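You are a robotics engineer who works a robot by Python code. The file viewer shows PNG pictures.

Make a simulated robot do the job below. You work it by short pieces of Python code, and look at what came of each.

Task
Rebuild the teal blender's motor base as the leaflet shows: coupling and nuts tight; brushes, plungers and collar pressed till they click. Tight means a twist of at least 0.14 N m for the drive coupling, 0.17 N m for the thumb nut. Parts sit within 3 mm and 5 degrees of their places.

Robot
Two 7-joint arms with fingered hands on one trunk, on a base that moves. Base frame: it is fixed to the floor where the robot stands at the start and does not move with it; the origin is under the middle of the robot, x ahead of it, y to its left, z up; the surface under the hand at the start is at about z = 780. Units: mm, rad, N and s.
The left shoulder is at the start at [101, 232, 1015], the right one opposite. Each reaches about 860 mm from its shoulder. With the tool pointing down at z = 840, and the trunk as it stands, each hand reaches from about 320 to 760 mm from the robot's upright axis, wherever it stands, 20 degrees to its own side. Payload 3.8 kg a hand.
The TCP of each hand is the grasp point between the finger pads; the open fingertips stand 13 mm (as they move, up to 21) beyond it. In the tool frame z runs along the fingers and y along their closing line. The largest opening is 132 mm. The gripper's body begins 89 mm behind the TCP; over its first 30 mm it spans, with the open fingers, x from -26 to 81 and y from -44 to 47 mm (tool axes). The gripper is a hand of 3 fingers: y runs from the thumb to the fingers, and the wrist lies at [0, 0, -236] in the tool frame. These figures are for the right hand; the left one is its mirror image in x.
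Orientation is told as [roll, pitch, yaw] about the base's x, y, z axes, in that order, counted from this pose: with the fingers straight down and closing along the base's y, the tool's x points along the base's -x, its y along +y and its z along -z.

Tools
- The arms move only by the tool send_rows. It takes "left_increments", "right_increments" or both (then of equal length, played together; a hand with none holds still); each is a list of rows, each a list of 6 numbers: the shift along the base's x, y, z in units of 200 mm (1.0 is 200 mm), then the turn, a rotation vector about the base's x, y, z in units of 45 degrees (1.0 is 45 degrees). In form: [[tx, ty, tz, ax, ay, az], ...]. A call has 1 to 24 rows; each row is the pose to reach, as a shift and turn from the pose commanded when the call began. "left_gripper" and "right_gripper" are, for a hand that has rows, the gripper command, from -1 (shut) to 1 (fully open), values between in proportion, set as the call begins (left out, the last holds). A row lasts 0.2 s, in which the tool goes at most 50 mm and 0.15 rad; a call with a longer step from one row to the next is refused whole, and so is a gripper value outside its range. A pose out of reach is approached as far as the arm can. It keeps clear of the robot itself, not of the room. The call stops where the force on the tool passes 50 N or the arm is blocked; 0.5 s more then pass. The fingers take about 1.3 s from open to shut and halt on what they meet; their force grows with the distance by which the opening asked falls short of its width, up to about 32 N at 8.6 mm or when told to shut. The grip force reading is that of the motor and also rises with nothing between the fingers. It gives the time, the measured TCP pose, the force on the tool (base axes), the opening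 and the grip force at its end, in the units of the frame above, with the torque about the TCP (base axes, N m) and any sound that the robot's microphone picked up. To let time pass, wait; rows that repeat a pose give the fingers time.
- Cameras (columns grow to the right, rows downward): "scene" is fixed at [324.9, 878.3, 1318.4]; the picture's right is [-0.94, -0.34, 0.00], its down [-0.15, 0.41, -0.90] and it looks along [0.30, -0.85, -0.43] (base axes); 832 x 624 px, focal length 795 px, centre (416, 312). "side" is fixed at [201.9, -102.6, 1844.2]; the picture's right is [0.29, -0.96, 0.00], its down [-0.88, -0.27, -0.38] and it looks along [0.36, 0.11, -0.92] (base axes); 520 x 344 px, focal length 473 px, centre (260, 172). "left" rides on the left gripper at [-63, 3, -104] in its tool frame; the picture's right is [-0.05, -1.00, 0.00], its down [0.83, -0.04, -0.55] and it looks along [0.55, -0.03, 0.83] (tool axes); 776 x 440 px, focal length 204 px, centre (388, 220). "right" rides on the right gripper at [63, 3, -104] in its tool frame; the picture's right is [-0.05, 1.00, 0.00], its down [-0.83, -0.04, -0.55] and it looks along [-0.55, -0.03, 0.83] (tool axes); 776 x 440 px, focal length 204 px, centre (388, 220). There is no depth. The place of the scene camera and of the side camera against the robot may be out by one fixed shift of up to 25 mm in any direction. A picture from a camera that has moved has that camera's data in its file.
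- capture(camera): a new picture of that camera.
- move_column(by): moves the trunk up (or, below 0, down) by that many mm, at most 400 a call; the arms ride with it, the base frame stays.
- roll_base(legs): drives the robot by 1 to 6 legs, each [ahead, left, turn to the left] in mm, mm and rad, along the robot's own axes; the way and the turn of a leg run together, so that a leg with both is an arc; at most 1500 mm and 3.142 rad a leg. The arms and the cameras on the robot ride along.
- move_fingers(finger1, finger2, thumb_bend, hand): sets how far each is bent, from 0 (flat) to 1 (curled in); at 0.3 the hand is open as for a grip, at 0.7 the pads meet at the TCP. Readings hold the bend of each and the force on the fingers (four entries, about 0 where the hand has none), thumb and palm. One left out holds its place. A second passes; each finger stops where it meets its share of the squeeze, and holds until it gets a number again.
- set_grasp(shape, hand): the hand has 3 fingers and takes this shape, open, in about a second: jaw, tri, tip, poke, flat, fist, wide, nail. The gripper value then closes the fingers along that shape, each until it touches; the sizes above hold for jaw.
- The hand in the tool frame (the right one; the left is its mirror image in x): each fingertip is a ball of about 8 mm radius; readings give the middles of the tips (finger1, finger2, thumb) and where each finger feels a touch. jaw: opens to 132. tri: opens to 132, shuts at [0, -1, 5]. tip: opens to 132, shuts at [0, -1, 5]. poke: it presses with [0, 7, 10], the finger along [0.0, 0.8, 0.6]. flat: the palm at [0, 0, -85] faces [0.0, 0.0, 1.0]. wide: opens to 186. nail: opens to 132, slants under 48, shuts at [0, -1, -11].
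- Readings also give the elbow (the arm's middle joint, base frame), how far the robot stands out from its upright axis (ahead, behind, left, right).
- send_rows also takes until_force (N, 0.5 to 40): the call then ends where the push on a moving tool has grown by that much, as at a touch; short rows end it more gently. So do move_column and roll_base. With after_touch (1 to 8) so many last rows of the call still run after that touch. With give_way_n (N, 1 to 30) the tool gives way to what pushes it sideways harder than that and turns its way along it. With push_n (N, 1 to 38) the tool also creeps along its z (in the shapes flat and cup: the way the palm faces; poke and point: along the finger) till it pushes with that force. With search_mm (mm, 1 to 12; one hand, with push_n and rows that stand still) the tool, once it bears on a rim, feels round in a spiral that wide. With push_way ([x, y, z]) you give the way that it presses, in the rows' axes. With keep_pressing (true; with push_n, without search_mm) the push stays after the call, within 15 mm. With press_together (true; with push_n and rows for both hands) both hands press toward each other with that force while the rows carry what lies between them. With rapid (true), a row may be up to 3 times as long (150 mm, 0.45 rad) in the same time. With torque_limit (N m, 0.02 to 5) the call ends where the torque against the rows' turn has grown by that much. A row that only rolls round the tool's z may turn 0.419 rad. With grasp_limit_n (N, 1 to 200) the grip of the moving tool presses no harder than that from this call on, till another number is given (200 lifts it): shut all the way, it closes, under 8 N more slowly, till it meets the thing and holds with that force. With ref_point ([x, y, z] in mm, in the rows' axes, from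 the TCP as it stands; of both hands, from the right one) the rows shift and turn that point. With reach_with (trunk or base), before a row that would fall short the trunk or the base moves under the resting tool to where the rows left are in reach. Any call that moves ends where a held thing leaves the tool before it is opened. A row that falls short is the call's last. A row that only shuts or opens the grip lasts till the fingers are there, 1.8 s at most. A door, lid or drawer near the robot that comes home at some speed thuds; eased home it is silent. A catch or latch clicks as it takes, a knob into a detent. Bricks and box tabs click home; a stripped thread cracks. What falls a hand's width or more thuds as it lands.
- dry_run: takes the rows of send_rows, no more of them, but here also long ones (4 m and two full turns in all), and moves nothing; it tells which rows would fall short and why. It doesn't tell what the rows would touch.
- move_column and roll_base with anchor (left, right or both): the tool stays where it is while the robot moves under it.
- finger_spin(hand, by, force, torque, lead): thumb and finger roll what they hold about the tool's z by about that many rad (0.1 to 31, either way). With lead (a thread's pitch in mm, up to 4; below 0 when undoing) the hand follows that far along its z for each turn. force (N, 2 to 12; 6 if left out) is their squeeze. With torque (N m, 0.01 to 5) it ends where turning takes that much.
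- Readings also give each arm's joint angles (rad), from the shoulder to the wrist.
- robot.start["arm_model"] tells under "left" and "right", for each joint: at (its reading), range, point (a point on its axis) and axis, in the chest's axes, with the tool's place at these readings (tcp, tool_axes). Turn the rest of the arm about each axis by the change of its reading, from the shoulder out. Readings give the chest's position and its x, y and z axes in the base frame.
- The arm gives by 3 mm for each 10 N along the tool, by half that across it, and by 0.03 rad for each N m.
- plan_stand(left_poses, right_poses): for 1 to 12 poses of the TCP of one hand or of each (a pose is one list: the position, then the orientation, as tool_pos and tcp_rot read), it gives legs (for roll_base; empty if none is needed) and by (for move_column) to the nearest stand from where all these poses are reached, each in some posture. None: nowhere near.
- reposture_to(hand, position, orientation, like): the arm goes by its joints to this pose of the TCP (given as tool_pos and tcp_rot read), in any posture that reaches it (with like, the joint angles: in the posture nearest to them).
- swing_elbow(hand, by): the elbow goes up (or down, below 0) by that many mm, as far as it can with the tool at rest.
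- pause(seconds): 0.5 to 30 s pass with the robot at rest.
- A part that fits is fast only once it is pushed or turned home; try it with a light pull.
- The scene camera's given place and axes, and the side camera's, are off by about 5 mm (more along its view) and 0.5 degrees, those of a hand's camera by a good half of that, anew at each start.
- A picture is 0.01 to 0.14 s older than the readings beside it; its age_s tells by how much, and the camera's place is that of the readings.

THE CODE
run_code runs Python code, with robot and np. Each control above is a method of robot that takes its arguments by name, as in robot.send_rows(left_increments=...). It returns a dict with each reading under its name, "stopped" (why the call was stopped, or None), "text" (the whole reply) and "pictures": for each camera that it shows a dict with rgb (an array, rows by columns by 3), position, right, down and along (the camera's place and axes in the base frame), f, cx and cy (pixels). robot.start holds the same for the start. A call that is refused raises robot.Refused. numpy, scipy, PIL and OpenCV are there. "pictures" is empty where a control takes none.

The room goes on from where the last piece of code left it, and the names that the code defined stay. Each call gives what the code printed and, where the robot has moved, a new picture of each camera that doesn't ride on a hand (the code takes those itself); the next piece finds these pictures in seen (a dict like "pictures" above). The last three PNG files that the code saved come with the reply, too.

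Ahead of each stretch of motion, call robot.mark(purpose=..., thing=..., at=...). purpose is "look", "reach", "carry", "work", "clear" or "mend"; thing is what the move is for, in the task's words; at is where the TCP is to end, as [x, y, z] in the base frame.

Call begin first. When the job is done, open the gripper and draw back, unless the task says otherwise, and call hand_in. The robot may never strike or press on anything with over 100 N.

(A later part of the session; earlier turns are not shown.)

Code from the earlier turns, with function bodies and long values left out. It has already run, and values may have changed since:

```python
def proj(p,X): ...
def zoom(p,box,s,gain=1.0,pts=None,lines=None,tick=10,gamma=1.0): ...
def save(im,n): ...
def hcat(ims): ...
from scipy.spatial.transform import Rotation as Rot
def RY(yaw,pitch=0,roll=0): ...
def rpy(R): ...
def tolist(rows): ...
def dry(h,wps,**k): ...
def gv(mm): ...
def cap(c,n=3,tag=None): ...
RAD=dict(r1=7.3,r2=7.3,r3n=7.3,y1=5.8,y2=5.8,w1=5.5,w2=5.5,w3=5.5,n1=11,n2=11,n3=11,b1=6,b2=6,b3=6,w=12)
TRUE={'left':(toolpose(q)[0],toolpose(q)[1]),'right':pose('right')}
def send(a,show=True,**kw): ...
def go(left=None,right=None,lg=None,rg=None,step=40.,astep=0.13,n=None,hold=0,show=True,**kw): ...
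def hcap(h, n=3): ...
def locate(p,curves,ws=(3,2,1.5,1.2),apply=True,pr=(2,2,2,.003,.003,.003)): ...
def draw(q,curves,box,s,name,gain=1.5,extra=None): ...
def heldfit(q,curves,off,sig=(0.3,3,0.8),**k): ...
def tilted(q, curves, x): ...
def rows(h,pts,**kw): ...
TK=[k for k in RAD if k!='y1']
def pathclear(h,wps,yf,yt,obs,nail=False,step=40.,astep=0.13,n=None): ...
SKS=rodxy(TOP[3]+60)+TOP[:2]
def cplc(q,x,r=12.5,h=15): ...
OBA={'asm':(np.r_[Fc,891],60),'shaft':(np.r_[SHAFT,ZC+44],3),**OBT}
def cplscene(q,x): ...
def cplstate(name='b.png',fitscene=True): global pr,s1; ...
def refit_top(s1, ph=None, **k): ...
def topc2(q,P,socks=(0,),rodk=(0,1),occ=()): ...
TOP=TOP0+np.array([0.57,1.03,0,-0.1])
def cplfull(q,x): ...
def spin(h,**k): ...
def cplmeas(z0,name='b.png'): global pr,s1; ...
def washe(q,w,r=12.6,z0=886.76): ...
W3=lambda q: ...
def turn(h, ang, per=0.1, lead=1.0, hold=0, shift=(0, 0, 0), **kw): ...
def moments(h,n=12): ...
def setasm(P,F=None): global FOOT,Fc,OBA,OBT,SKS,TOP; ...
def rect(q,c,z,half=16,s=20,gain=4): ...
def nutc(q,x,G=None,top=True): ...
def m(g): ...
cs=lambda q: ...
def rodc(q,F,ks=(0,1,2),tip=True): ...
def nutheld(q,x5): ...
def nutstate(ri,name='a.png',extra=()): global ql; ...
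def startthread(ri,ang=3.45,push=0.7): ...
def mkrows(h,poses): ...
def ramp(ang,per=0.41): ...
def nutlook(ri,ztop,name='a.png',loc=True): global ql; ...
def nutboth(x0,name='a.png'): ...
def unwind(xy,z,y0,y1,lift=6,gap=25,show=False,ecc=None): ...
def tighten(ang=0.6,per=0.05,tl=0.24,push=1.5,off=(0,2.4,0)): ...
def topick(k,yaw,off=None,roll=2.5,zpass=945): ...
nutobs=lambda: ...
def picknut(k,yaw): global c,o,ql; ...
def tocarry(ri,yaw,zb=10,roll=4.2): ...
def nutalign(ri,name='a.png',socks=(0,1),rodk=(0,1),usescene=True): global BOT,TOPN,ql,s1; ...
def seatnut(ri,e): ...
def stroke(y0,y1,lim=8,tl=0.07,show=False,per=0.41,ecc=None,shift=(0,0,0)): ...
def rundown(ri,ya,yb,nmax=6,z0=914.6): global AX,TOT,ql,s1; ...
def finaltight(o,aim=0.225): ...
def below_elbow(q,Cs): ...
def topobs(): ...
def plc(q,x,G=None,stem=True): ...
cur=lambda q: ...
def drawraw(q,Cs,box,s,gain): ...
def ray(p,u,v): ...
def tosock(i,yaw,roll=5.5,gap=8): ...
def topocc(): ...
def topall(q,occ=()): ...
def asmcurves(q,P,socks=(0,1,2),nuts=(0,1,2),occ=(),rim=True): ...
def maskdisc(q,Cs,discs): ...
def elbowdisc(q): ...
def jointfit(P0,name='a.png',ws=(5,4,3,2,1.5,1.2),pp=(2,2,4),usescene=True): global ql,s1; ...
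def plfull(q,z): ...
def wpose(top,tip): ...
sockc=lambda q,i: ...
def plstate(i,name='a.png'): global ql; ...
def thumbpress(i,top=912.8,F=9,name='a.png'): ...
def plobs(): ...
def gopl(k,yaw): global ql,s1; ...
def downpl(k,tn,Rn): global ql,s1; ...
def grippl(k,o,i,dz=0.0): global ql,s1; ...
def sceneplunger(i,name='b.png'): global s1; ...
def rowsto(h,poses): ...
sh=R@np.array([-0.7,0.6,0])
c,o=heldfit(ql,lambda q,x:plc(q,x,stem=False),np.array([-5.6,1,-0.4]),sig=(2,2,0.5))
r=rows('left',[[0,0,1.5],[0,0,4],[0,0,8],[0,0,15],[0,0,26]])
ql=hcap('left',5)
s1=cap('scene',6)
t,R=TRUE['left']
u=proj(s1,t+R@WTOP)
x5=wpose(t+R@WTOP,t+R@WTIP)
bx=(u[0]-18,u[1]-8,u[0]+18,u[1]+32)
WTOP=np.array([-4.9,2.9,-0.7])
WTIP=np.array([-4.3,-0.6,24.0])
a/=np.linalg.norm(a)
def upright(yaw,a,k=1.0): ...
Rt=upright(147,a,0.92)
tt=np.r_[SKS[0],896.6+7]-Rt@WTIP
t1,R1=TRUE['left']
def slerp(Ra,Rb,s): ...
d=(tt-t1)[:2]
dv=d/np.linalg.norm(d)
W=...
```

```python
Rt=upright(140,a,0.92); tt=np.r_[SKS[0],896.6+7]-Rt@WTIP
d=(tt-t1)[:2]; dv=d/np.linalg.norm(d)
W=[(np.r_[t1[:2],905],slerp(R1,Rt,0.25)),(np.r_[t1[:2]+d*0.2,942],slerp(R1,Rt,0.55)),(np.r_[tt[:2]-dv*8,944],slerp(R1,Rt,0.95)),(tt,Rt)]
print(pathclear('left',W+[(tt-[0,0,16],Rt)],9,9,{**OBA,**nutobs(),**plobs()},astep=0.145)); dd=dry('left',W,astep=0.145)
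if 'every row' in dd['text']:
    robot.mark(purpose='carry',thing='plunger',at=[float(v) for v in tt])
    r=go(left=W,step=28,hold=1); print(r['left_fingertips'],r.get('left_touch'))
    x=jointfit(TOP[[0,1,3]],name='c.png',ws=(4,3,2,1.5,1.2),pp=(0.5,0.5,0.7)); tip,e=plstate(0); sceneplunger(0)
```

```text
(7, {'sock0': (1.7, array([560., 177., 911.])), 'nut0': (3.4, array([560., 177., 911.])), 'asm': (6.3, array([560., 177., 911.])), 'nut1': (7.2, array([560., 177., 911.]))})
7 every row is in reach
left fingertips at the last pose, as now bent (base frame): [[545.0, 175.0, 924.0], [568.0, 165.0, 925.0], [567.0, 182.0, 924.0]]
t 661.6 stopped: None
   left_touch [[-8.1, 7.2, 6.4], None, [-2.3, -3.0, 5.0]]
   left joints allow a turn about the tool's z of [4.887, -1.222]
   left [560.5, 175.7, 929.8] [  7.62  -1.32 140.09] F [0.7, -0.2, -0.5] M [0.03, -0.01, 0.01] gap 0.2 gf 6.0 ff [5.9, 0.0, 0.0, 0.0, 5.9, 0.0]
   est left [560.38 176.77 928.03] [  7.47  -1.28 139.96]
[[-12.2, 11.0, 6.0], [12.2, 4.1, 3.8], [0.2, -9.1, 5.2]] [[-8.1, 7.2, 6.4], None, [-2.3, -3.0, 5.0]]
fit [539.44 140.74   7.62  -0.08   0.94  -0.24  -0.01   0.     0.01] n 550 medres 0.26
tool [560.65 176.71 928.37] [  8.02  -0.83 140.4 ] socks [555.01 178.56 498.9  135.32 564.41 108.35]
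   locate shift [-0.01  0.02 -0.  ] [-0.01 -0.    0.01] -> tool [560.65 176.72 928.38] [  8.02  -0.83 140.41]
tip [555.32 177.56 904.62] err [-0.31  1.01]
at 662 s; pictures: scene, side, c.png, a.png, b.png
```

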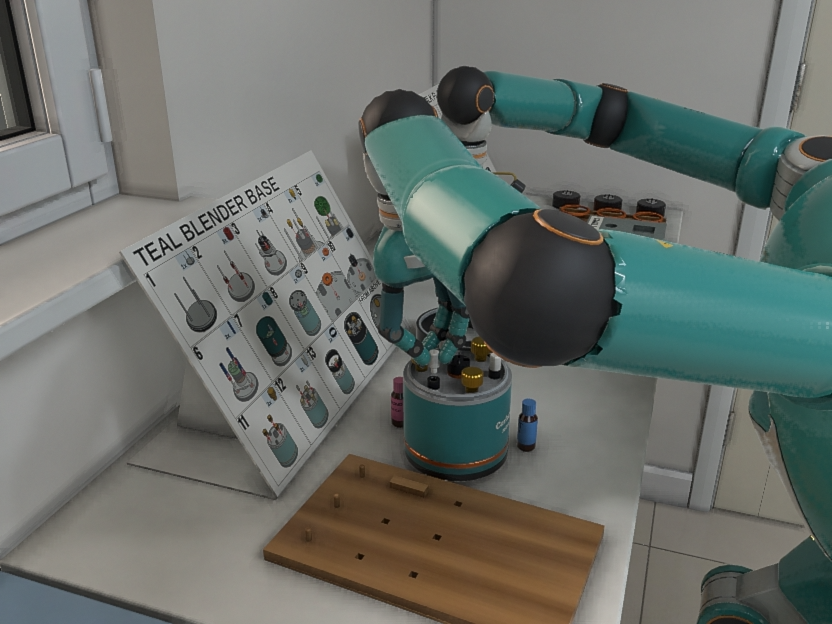

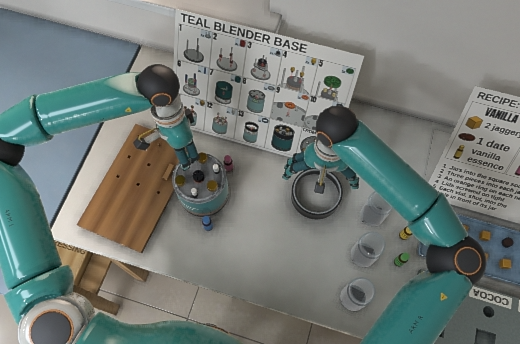

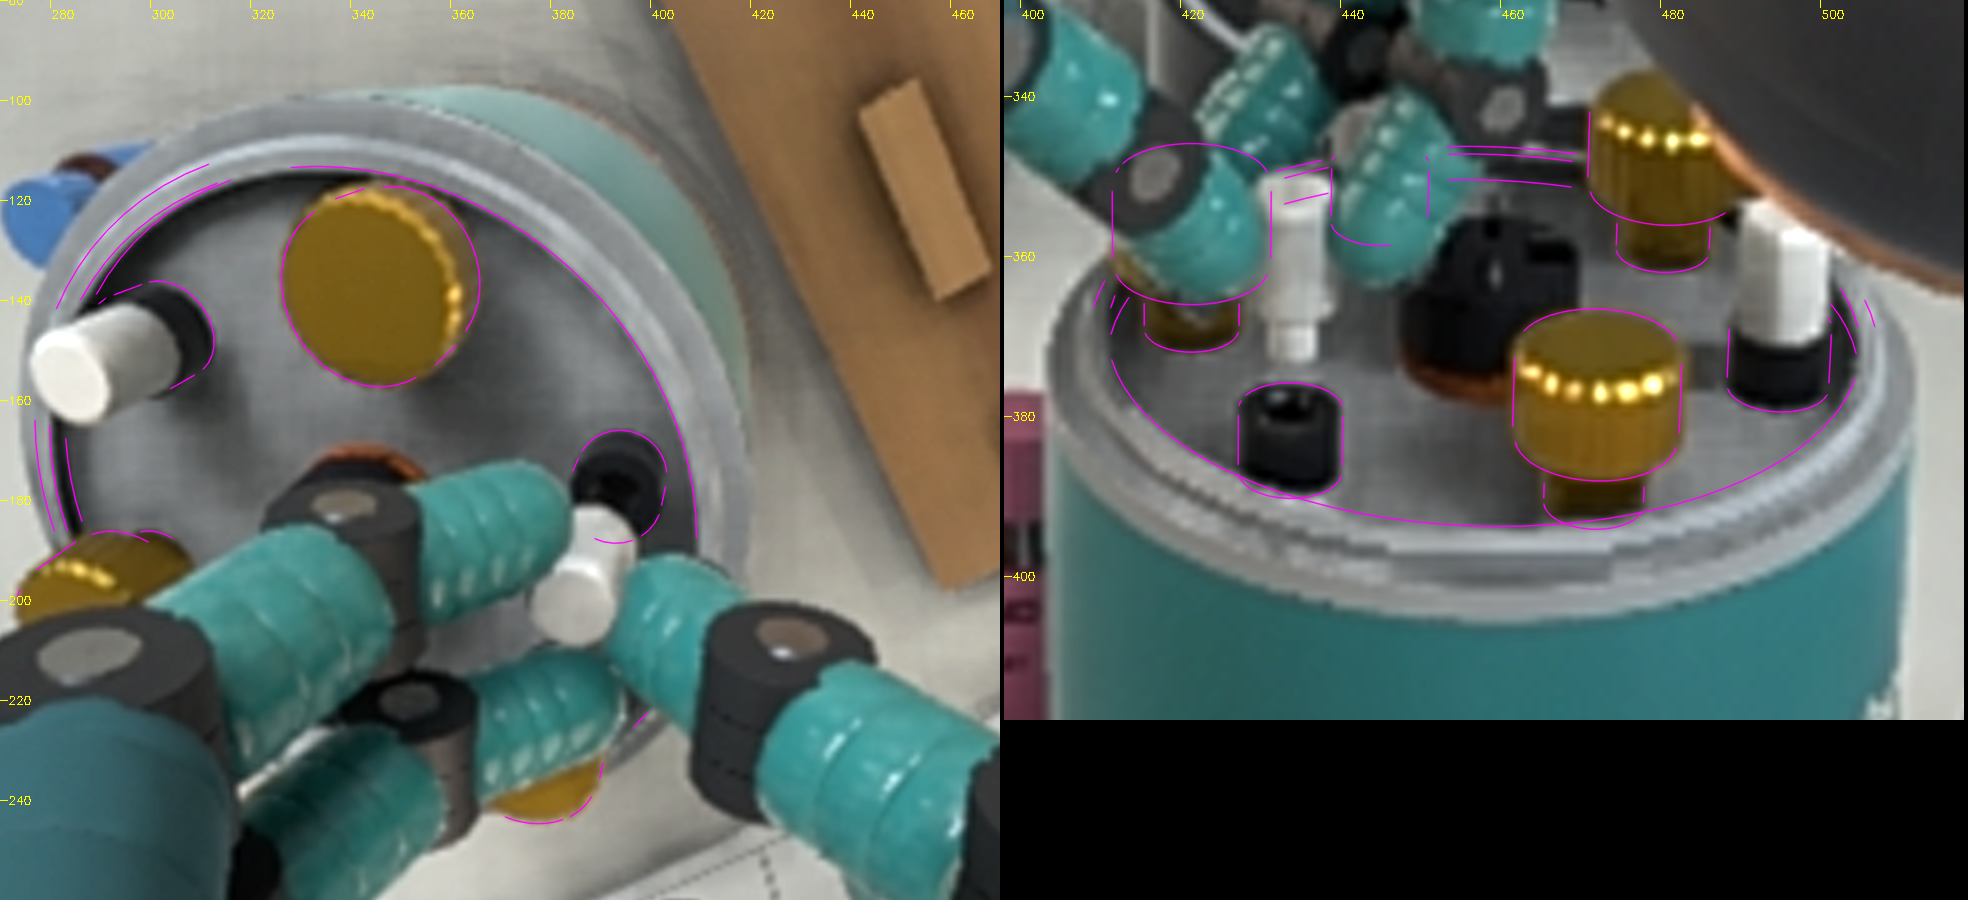

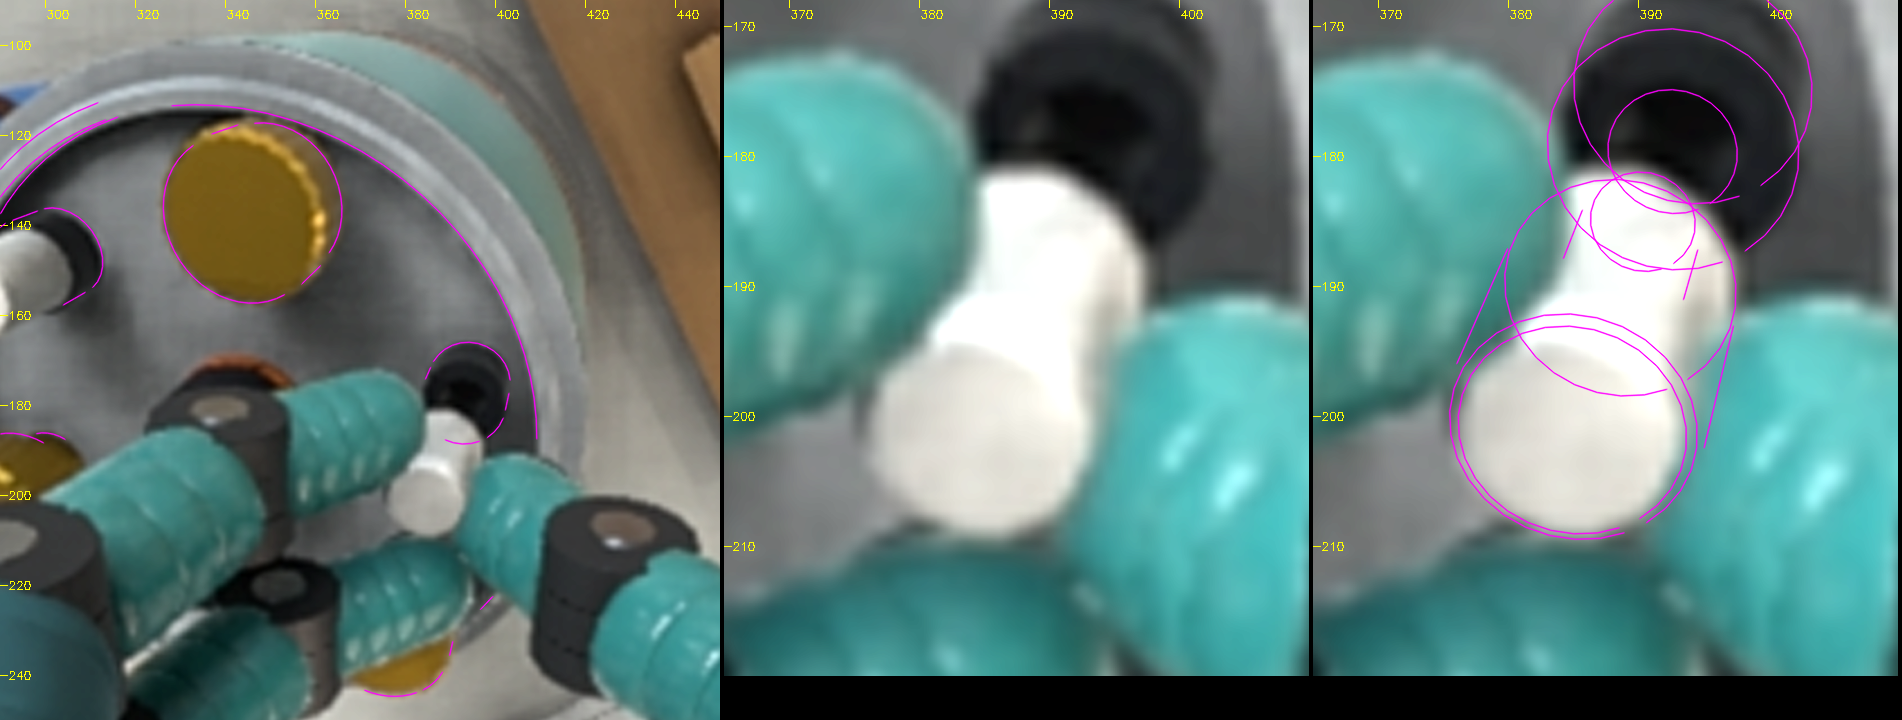

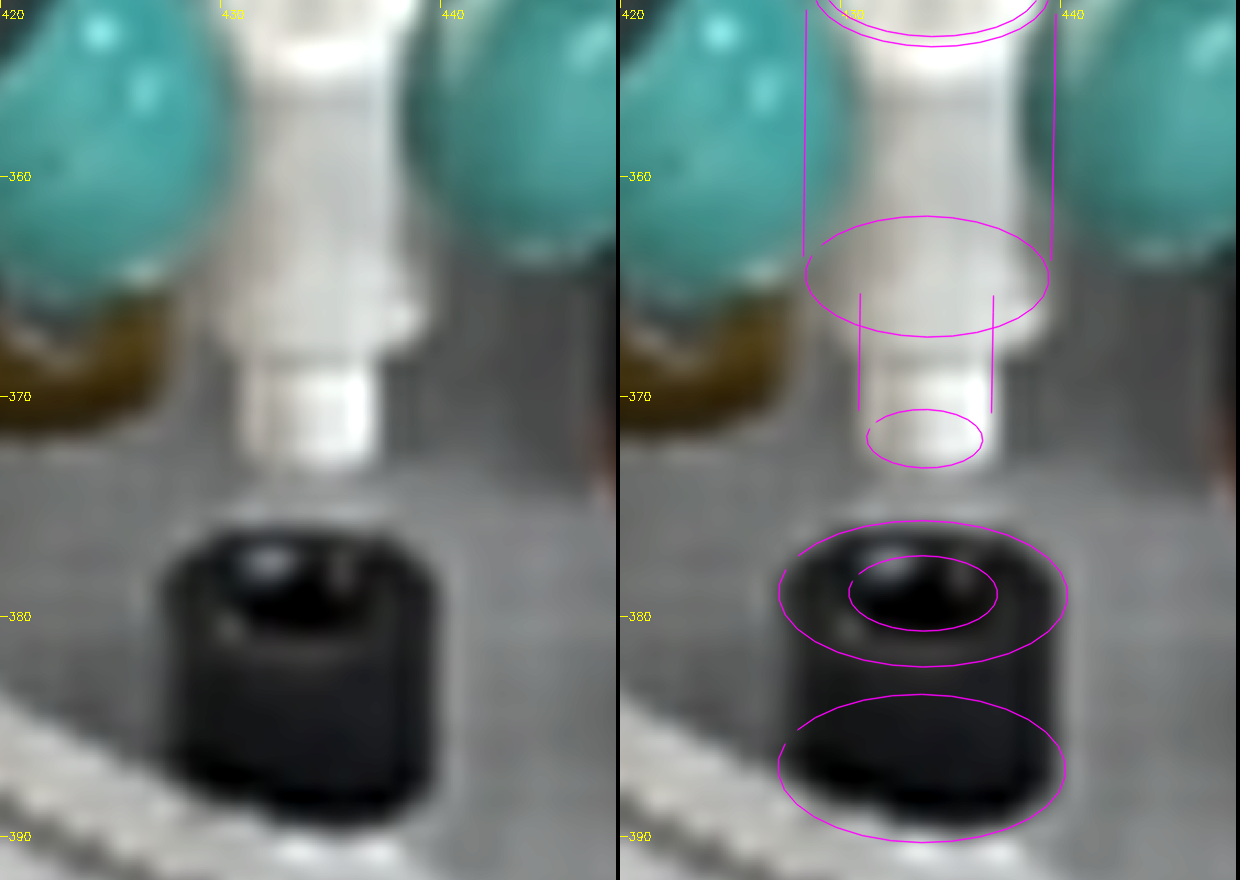

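```python
t,R=TRUE['left']; robot.mark(purpose='work',thing='plunger',at=[float(t[0]),float(t[1]+0.7),911.5])
r=rows('left',[[0,0.5,-2],[0,0.6,-4.3],[0,0.6,-6]]); tip,e=plstate(0); sceneplunger(0)
```

```text
t 662.7 stopped: None
   left_touch [[-8.1, 6.8, 5.9], None, [-2.2, -3.3, 5.0]]
   left joints allow a turn about the tool's z of [4.887, -1.222]
   left [561.5, 175.7, 923.0] [  7.56  -1.32 140.09] F [0.7, -0.1, 0.3] M [-0.02, 0.0, 0.01] gap 0.2 gf 5.5 ff [5.9, 0.0, 0.0, 0.1, 5.9, 0.0]
   est left [560.66 177.3  922.39] [  8.02  -0.83 140.4 ]
   locate shift [-0.29  0.43  0.5 ] [ 0.01 -0.24  0.01] -> tool [560.82 177.74 923.06] [  7.86  -0.65 140.41]
tip [555.59 178.59 899.27] err [-0.58 -0.02]
at 663 s; pictures: scene, side, a.png, b.png
```

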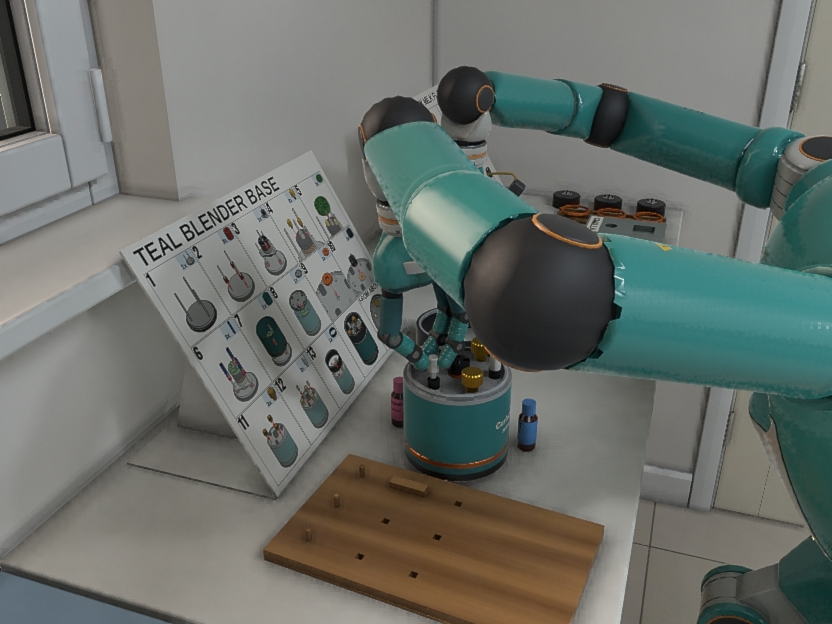

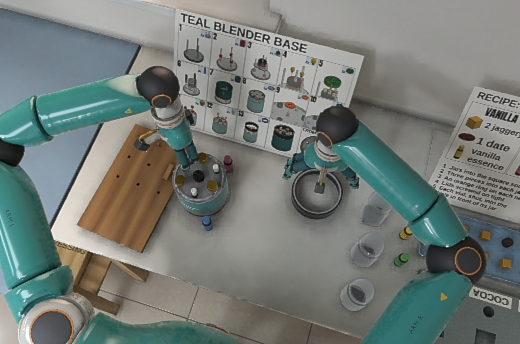

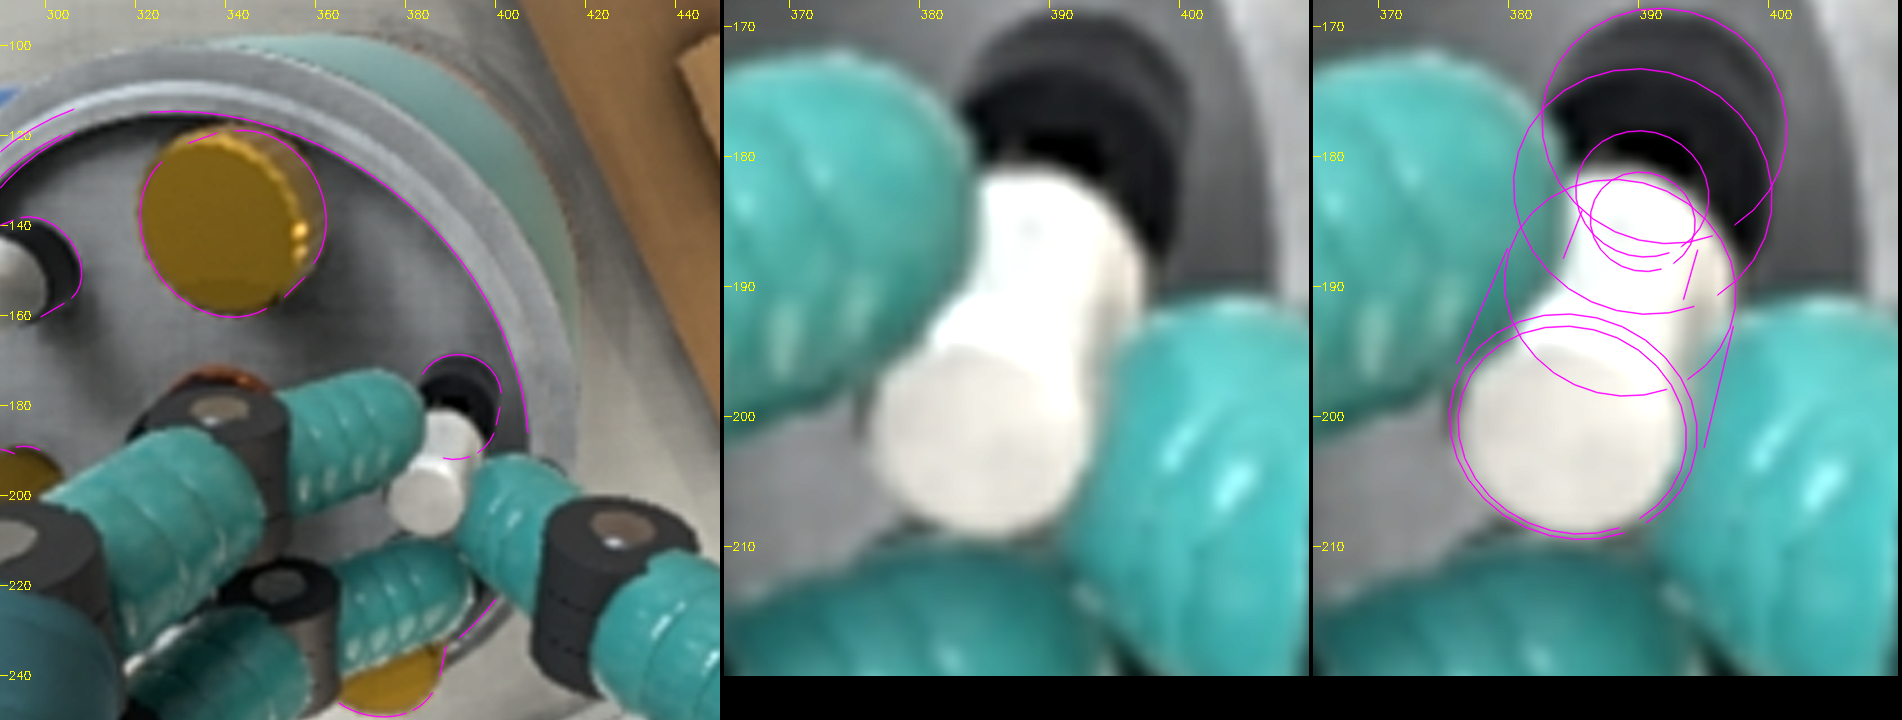

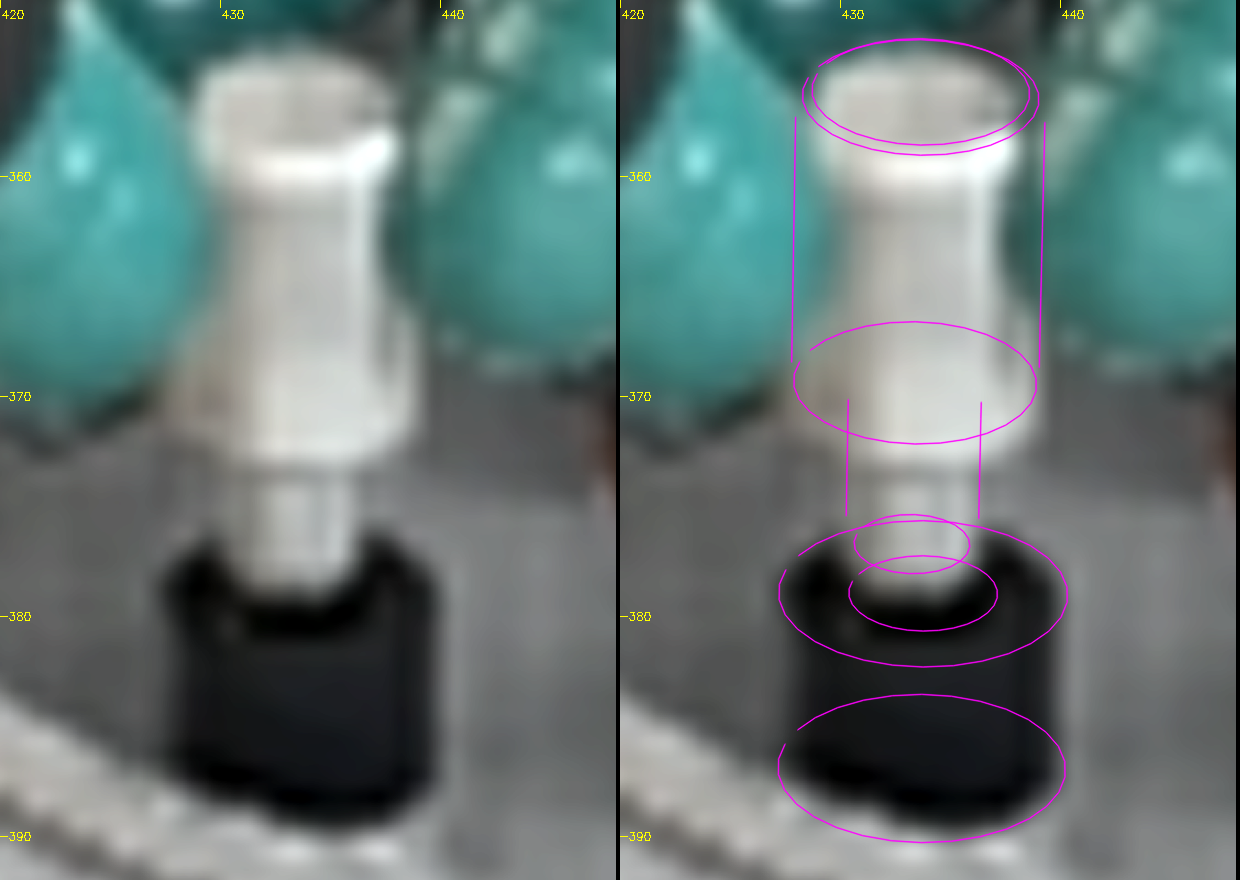

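```python
r=rows('left',[[-0.35,-0.1,-0.8*(i+1)] for i in range(18)],until_force=4.0); print(r['left_fingertips'],r.get('left_touch'))
tip,e=plstate(0); sceneplunger(0)
```

```text
t 664.8 stopped: stopped in row 8 (left hand): the force on the tool changed by as much as was asked; the commanded pose now lies on the row's line, as far along as the tool got
   left_touch [[-6.4, 6.3, 10.8], [5.1, 6.3, 3.0], [1.1, -0.2, 3.7]]
   left joints allow a turn about the tool's z of [4.887, -1.222]
   stopped in row 8 (left hand) the force on the tool changed by as much as was asked; the commanded pose now lies on the row's line, as far along as the tool got
   left [561.3, 175.2, 918.6] [  7.56  -1.38 140.09] F [-1.7, -0.5, 0.4] M [0.0, 0.01, -0.02] gap 0.2 gf 6.1 ff [4.1, 2.2, 0.0, 0.0, 3.2, 0.0]
   est left [561.3 175.2 918.6] [  7.86  -0.65 140.41]
[[-12.2, 6.6, 5.3], [12.1, 5.4, 3.7], [-0.1, -4.2, 2.2]] [[-6.4, 6.3, 10.8], [5.1, 6.3, 3.0], [1.1, -0.2, 3.7]]
   locate shift [-1.33  1.9   0.43] [-0.   -0.   -0.06] -> tool [559.92 177.05 919.05] [  7.86  -0.64 140.35]
tip [554.69 177.89 895.26] err [0.32 0.67]
at 665 s; pictures: scene, side, a.png, b.png
```

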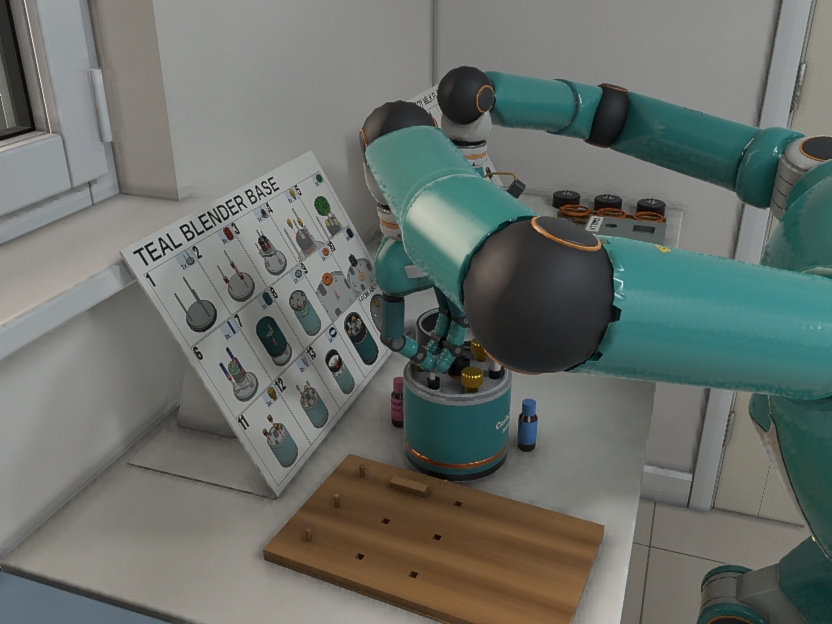

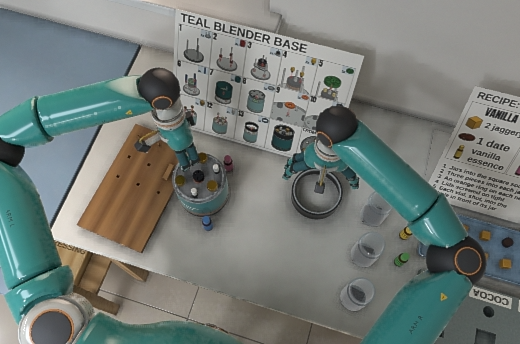

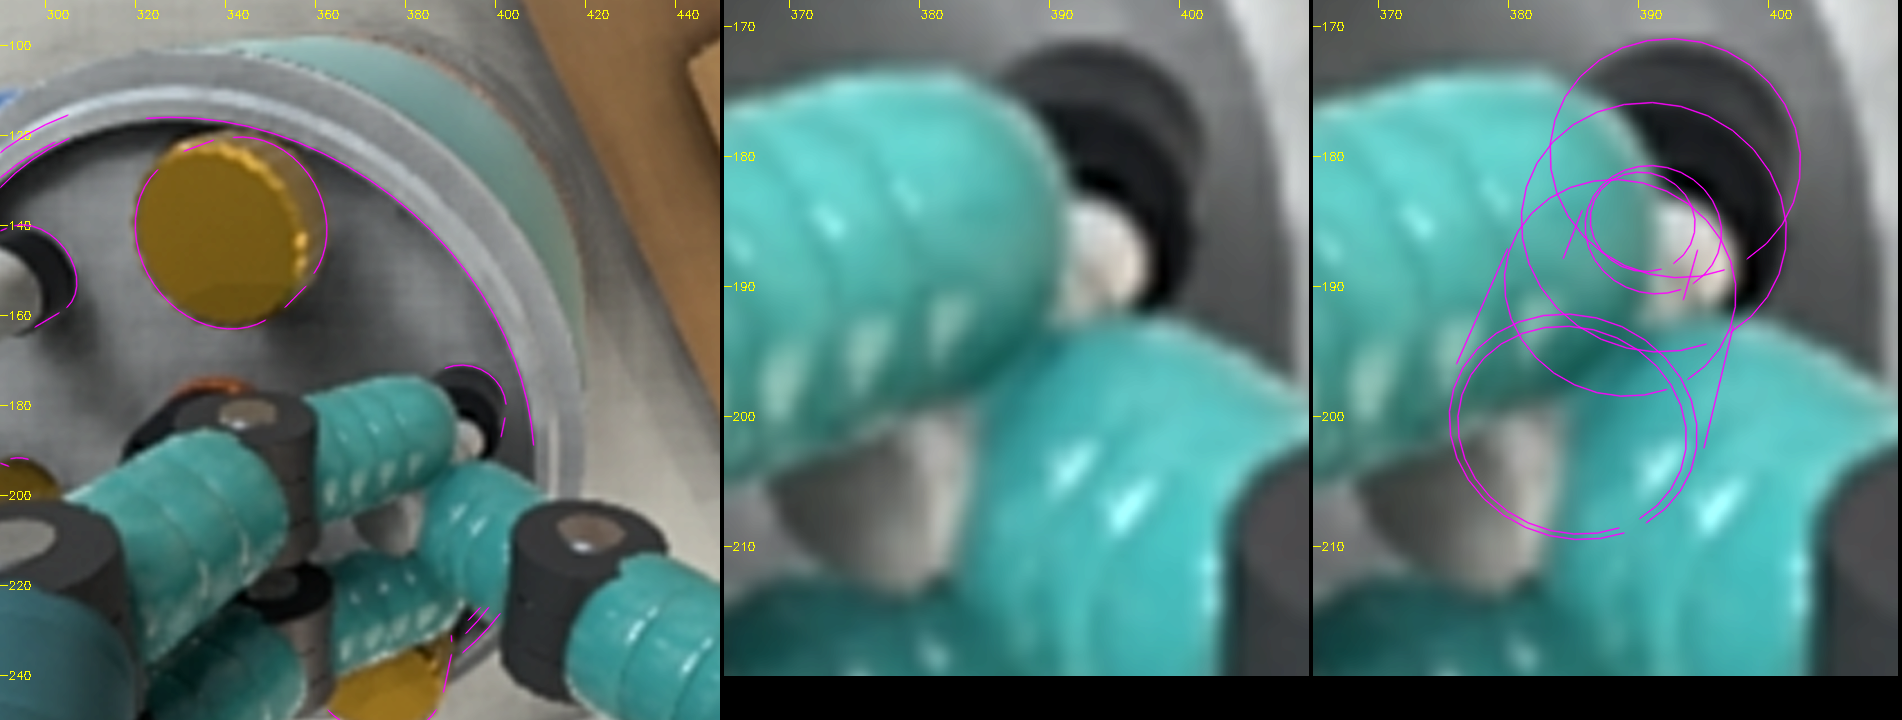

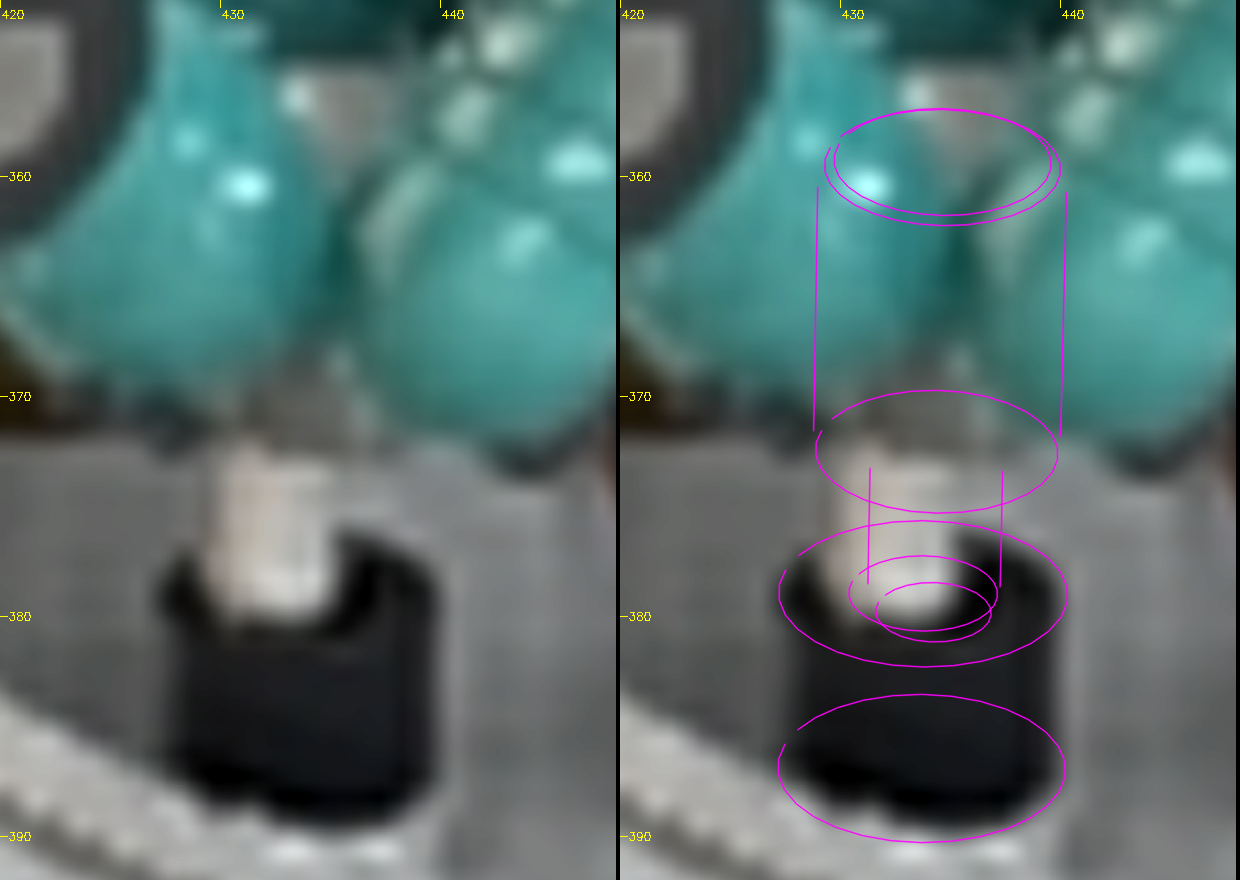

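```python
s1=cap('scene',10); ql=locate(hcap('left',8),lambda q:asmcurves(q,TOP[[0,1,3]]),pr=(1.5,1.5,1.5,.001,.001,.002)); t,R=TRUE['left']; s2=cap('side',10)
from scipy.optimize import least_squares
def tri2(pairs,x0):
    s=least_squares(lambda x:np.concatenate([proj(p,x)-np.array(u) for p,u in pairs]),x0); return s.x,s.fun
tip,f=tri2([(ql,(393.3,187.3)),(s1,(432.2,378.7))],np.r_[SKS[0],897]); print(tip,f,R.T@(tip-t))
top,f=tri2([(ql,(376.5,205)),(s1,(435.8,357.5))],np.r_[SKS[0],920]); print(top,f,R.T@(top-t),np.linalg.norm(top-tip))
def showpl(top,tip):
    x5=wpose(top,tip); bx=(362,168,408,220); u=proj(s1,np.r_[SKS[0],900]); b2=(u[0]-14,u[1]-26,u[0]+14,u[1]+16)
    save(hcat([zoom(ql,bx,16,2.0),drawraw(ql,tilted(ql,plfull,x5)+sockc(ql,0),bx,16,2.0)]),'a.png')
    save(hcat([zoom(s1,b2,21,1.8),drawraw(s1,tilted(s1,plfull,x5)+sockc(s1,0),b2,21,1.8)]),'b.png')
    u=proj(s2,np.r_[SKS[0],905]); b3=(u[0]-14,u[1]-14,u[0]+14,u[1]+14)
    save(hcat([zoom(s2,b3,25,1.5),drawraw(s2,tilted(s2,plfull,x5)+sockc(s2,0),b3,25,1.5)]),'c.png')
showpl(top,tip)
```

```text
locate shift [-0.02  0.03  0.06] [-0.   -0.   -0.02] -> tool [559.88 177.06 919.12] [  7.86  -0.64 140.33]
[556.62 179.25 896.96] [-0.04 -0.04 -0.08 -0.02] [-3.66 -2.64 22.03]
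[554.35 171.6  918.82] [0.3  0.32 0.74 0.2 ] [-0.77  7.63  1.36] 23.268608575709532
at 665 s; pictures: a.png, b.png, c.png
```

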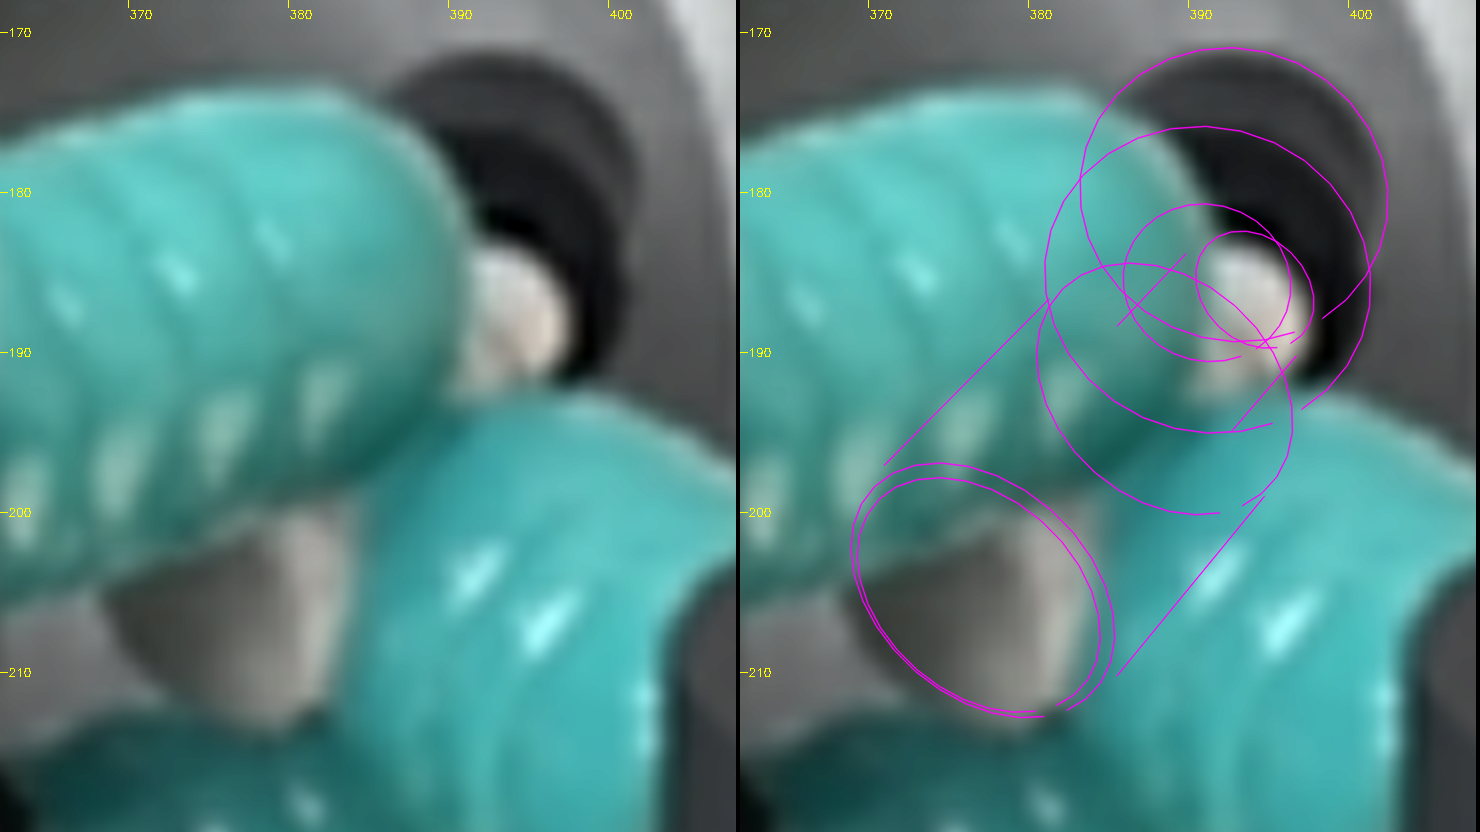

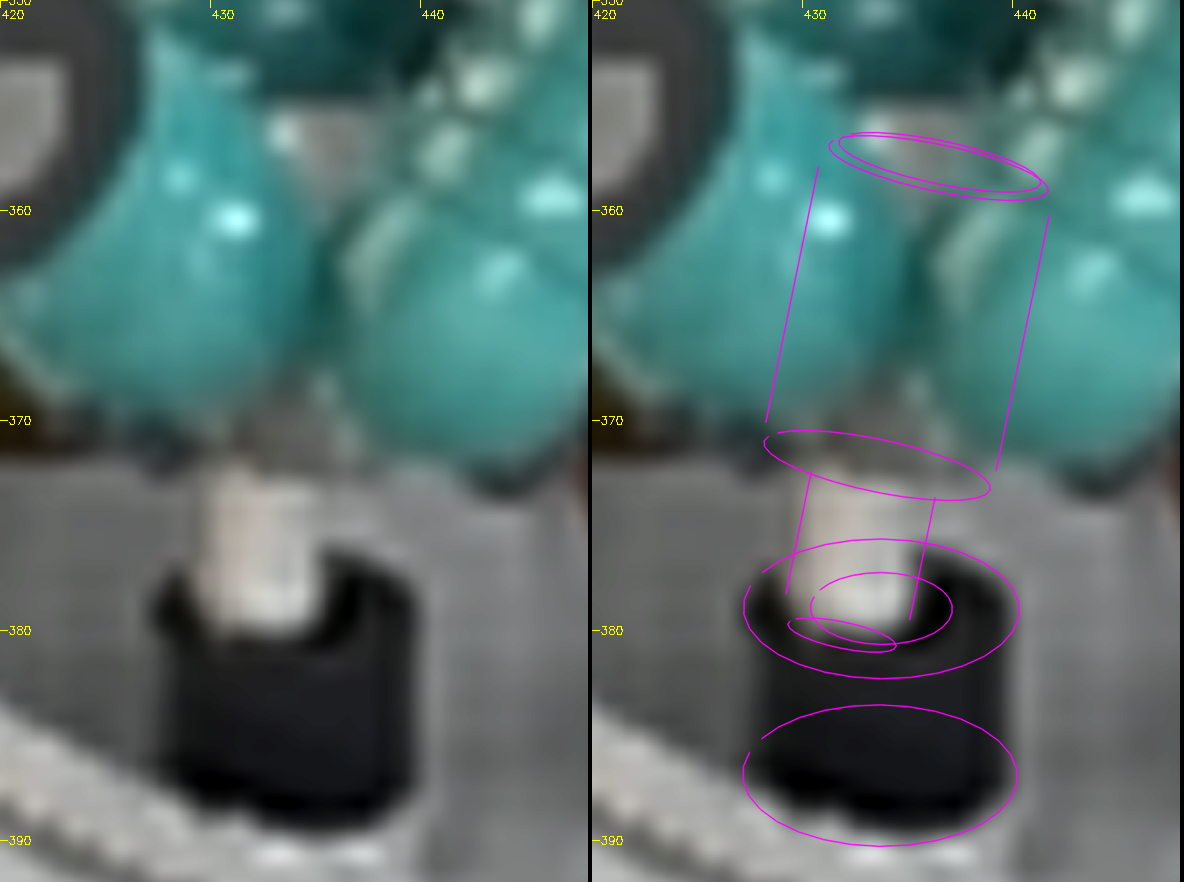

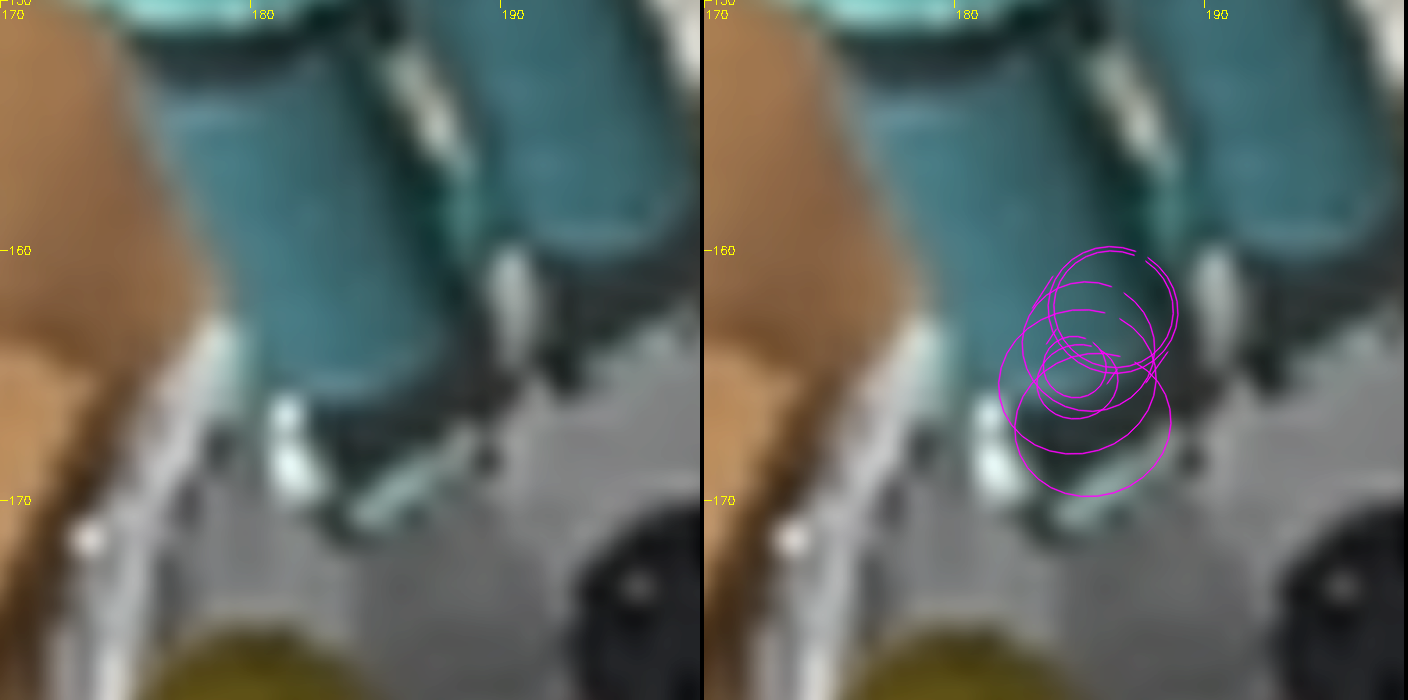

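```python
tipw=np.array([556.4,179.3,896.8]); topw=np.array([554.4,171.8,920.3]); t,R=TRUE['left']
WTIP=R.T@(tipw-t); WTOP=R.T@(topw-t); print(WTIP,WTOP)
u=(topw-tipw)/np.linalg.norm(topw-tipw); AX=np.cross(u,[0,0,1.]); ang=np.degrees(np.arcsin(np.linalg.norm(AX))); AX/=np.linalg.norm(AX); print(ang,AX)
def pivot(deg,shift,n,ax=None,**kw):
    t,R=TRUE['left']; p=t+R@WTIP; ax=AX if ax is None else ax; poses=[]
    for i in range(n):
        s=(i+1)/n; Q=Rot.from_rotvec(ax*np.radians(deg)*s).as_matrix(); poses.append((p+np.array(shift)*min(1,1.5*s)+Q@(t-p),Q@R))
    return poses
ps=pivot(ang,[-1.4,-0.7,-9],6); print(np.degrees(rpy(ps[-1][1])),ps[-1][0])
print(pathclear('left',ps,2,2,{**OBA,**nutobs(),**plobs()},astep=0.06)); d=robot.dry_run(left_increments=rowsto('left',ps)); print(d['text'][:300])
```

```text
[-3.86 -2.57 22.2 ] [-0.87  7.64 -0.13]
18.278471366897364 [-0.97  0.26  0.  ]
[ 24.53   6.93 141.25] [560.3  183.17 909.4 ]
(7, {'sock0': (-0.7, array([560., 183., 909.])), 'asm': (5.1, array([560., 183., 909.])), 'nut0': (5.5, array([560., 177., 919.])), 'nut1': (9.3, array([560., 181., 911.]))})
every row is in reach
left fingertips at the last pose, as now bent (base frame): [[547.0, 183.0, 907.0], [567.0, 170.0, 910.0], [564.0, 184.0, 906.0]]
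at 665 s; pictures: scene, side
```

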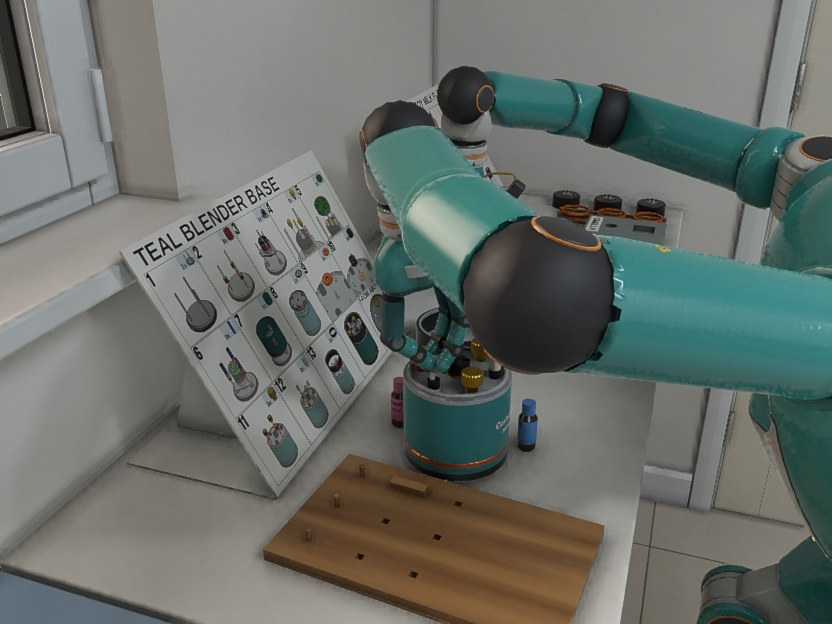

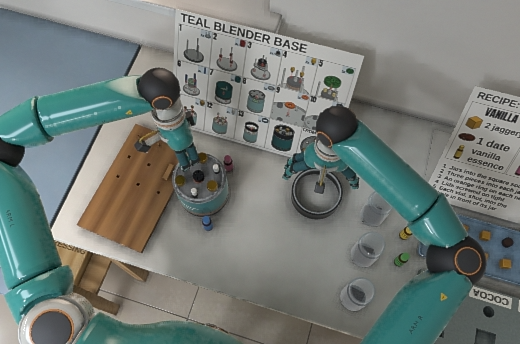

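```python
ps=pivot(6,[-1.2,-0.5,0],4)
robot.mark(purpose='mend',thing='plunger',at=[float(v) for v in ps[-1][0]])
r=send({'left_increments':rowsto('left',ps+[ps[-1]]*2)},until_force=3.5); print(r['left_fingertips'],r.get('left_touch'))
def look3():
    global s1,ql,s2
    s1=cap('scene',8); ql=locate(hcap('left',6),lambda q:asmcurves(q,TOP[[0,1,3]]),pr=(1.5,1.5,1.5,.001,.001,.002)); t,R=TRUE['left']
    top,tip=t+R@WTOP,t+R@WTIP; print('tip',tip,'top',top,'sock',SKS[0])
    x5=wpose(top,tip); bx=(362,162,412,220); u=proj(s1,np.r_[SKS[0],900]); b2=(u[0]-14,u[1]-26,u[0]+14,u[1]+16)
    save(hcat([zoom(ql,bx,14,2.0),drawraw(ql,tilted(ql,plfull,x5)+sockc(ql,0),bx,14,2.0)]),'a.png')
    save(hcat([zoom(s1,b2,21,1.8),drawraw(s1,tilted(s1,plfull,x5)+sockc(s1,0),b2,21,1.8)]),'b.png')
look3()
```

```text
t 666.5 stopped: None
   left_mean force [-0.01, -0.04, 0.07]
   right_mean force [-0.03, 0.09, 0.02]
   left joints allow a turn about the tool's z of [4.887, -1.222]
   left [560.8, 178.1, 919.6] [ 12.95   0.86 140.09] F [-0.5, 0.3, 0.6] M [0.0, 0.0, -0.01] gap 0.2 gf 6.3 ff [0.0, 0.0, 0.1, 0.0, 0.0, 0.1]
   est left [559.32 178.8  919.14] [ 13.3    1.85 140.38]
[[-11.8, 4.2, 4.7], [12.7, 4.5, 3.6], [0.0, -2.2, 2.8]] None
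   locate shift [0.21 0.18 1.49] [ 0.5   0.03 -0.03] -> tool [559.44 179.85 920.12] [ 12.94   1.51 140.34]
tip [555.35 180.05 897.84] top [553.99 174.71 921.94] sock [555.01 178.56]
at 666 s; pictures: scene, side, a.png, b.png
```

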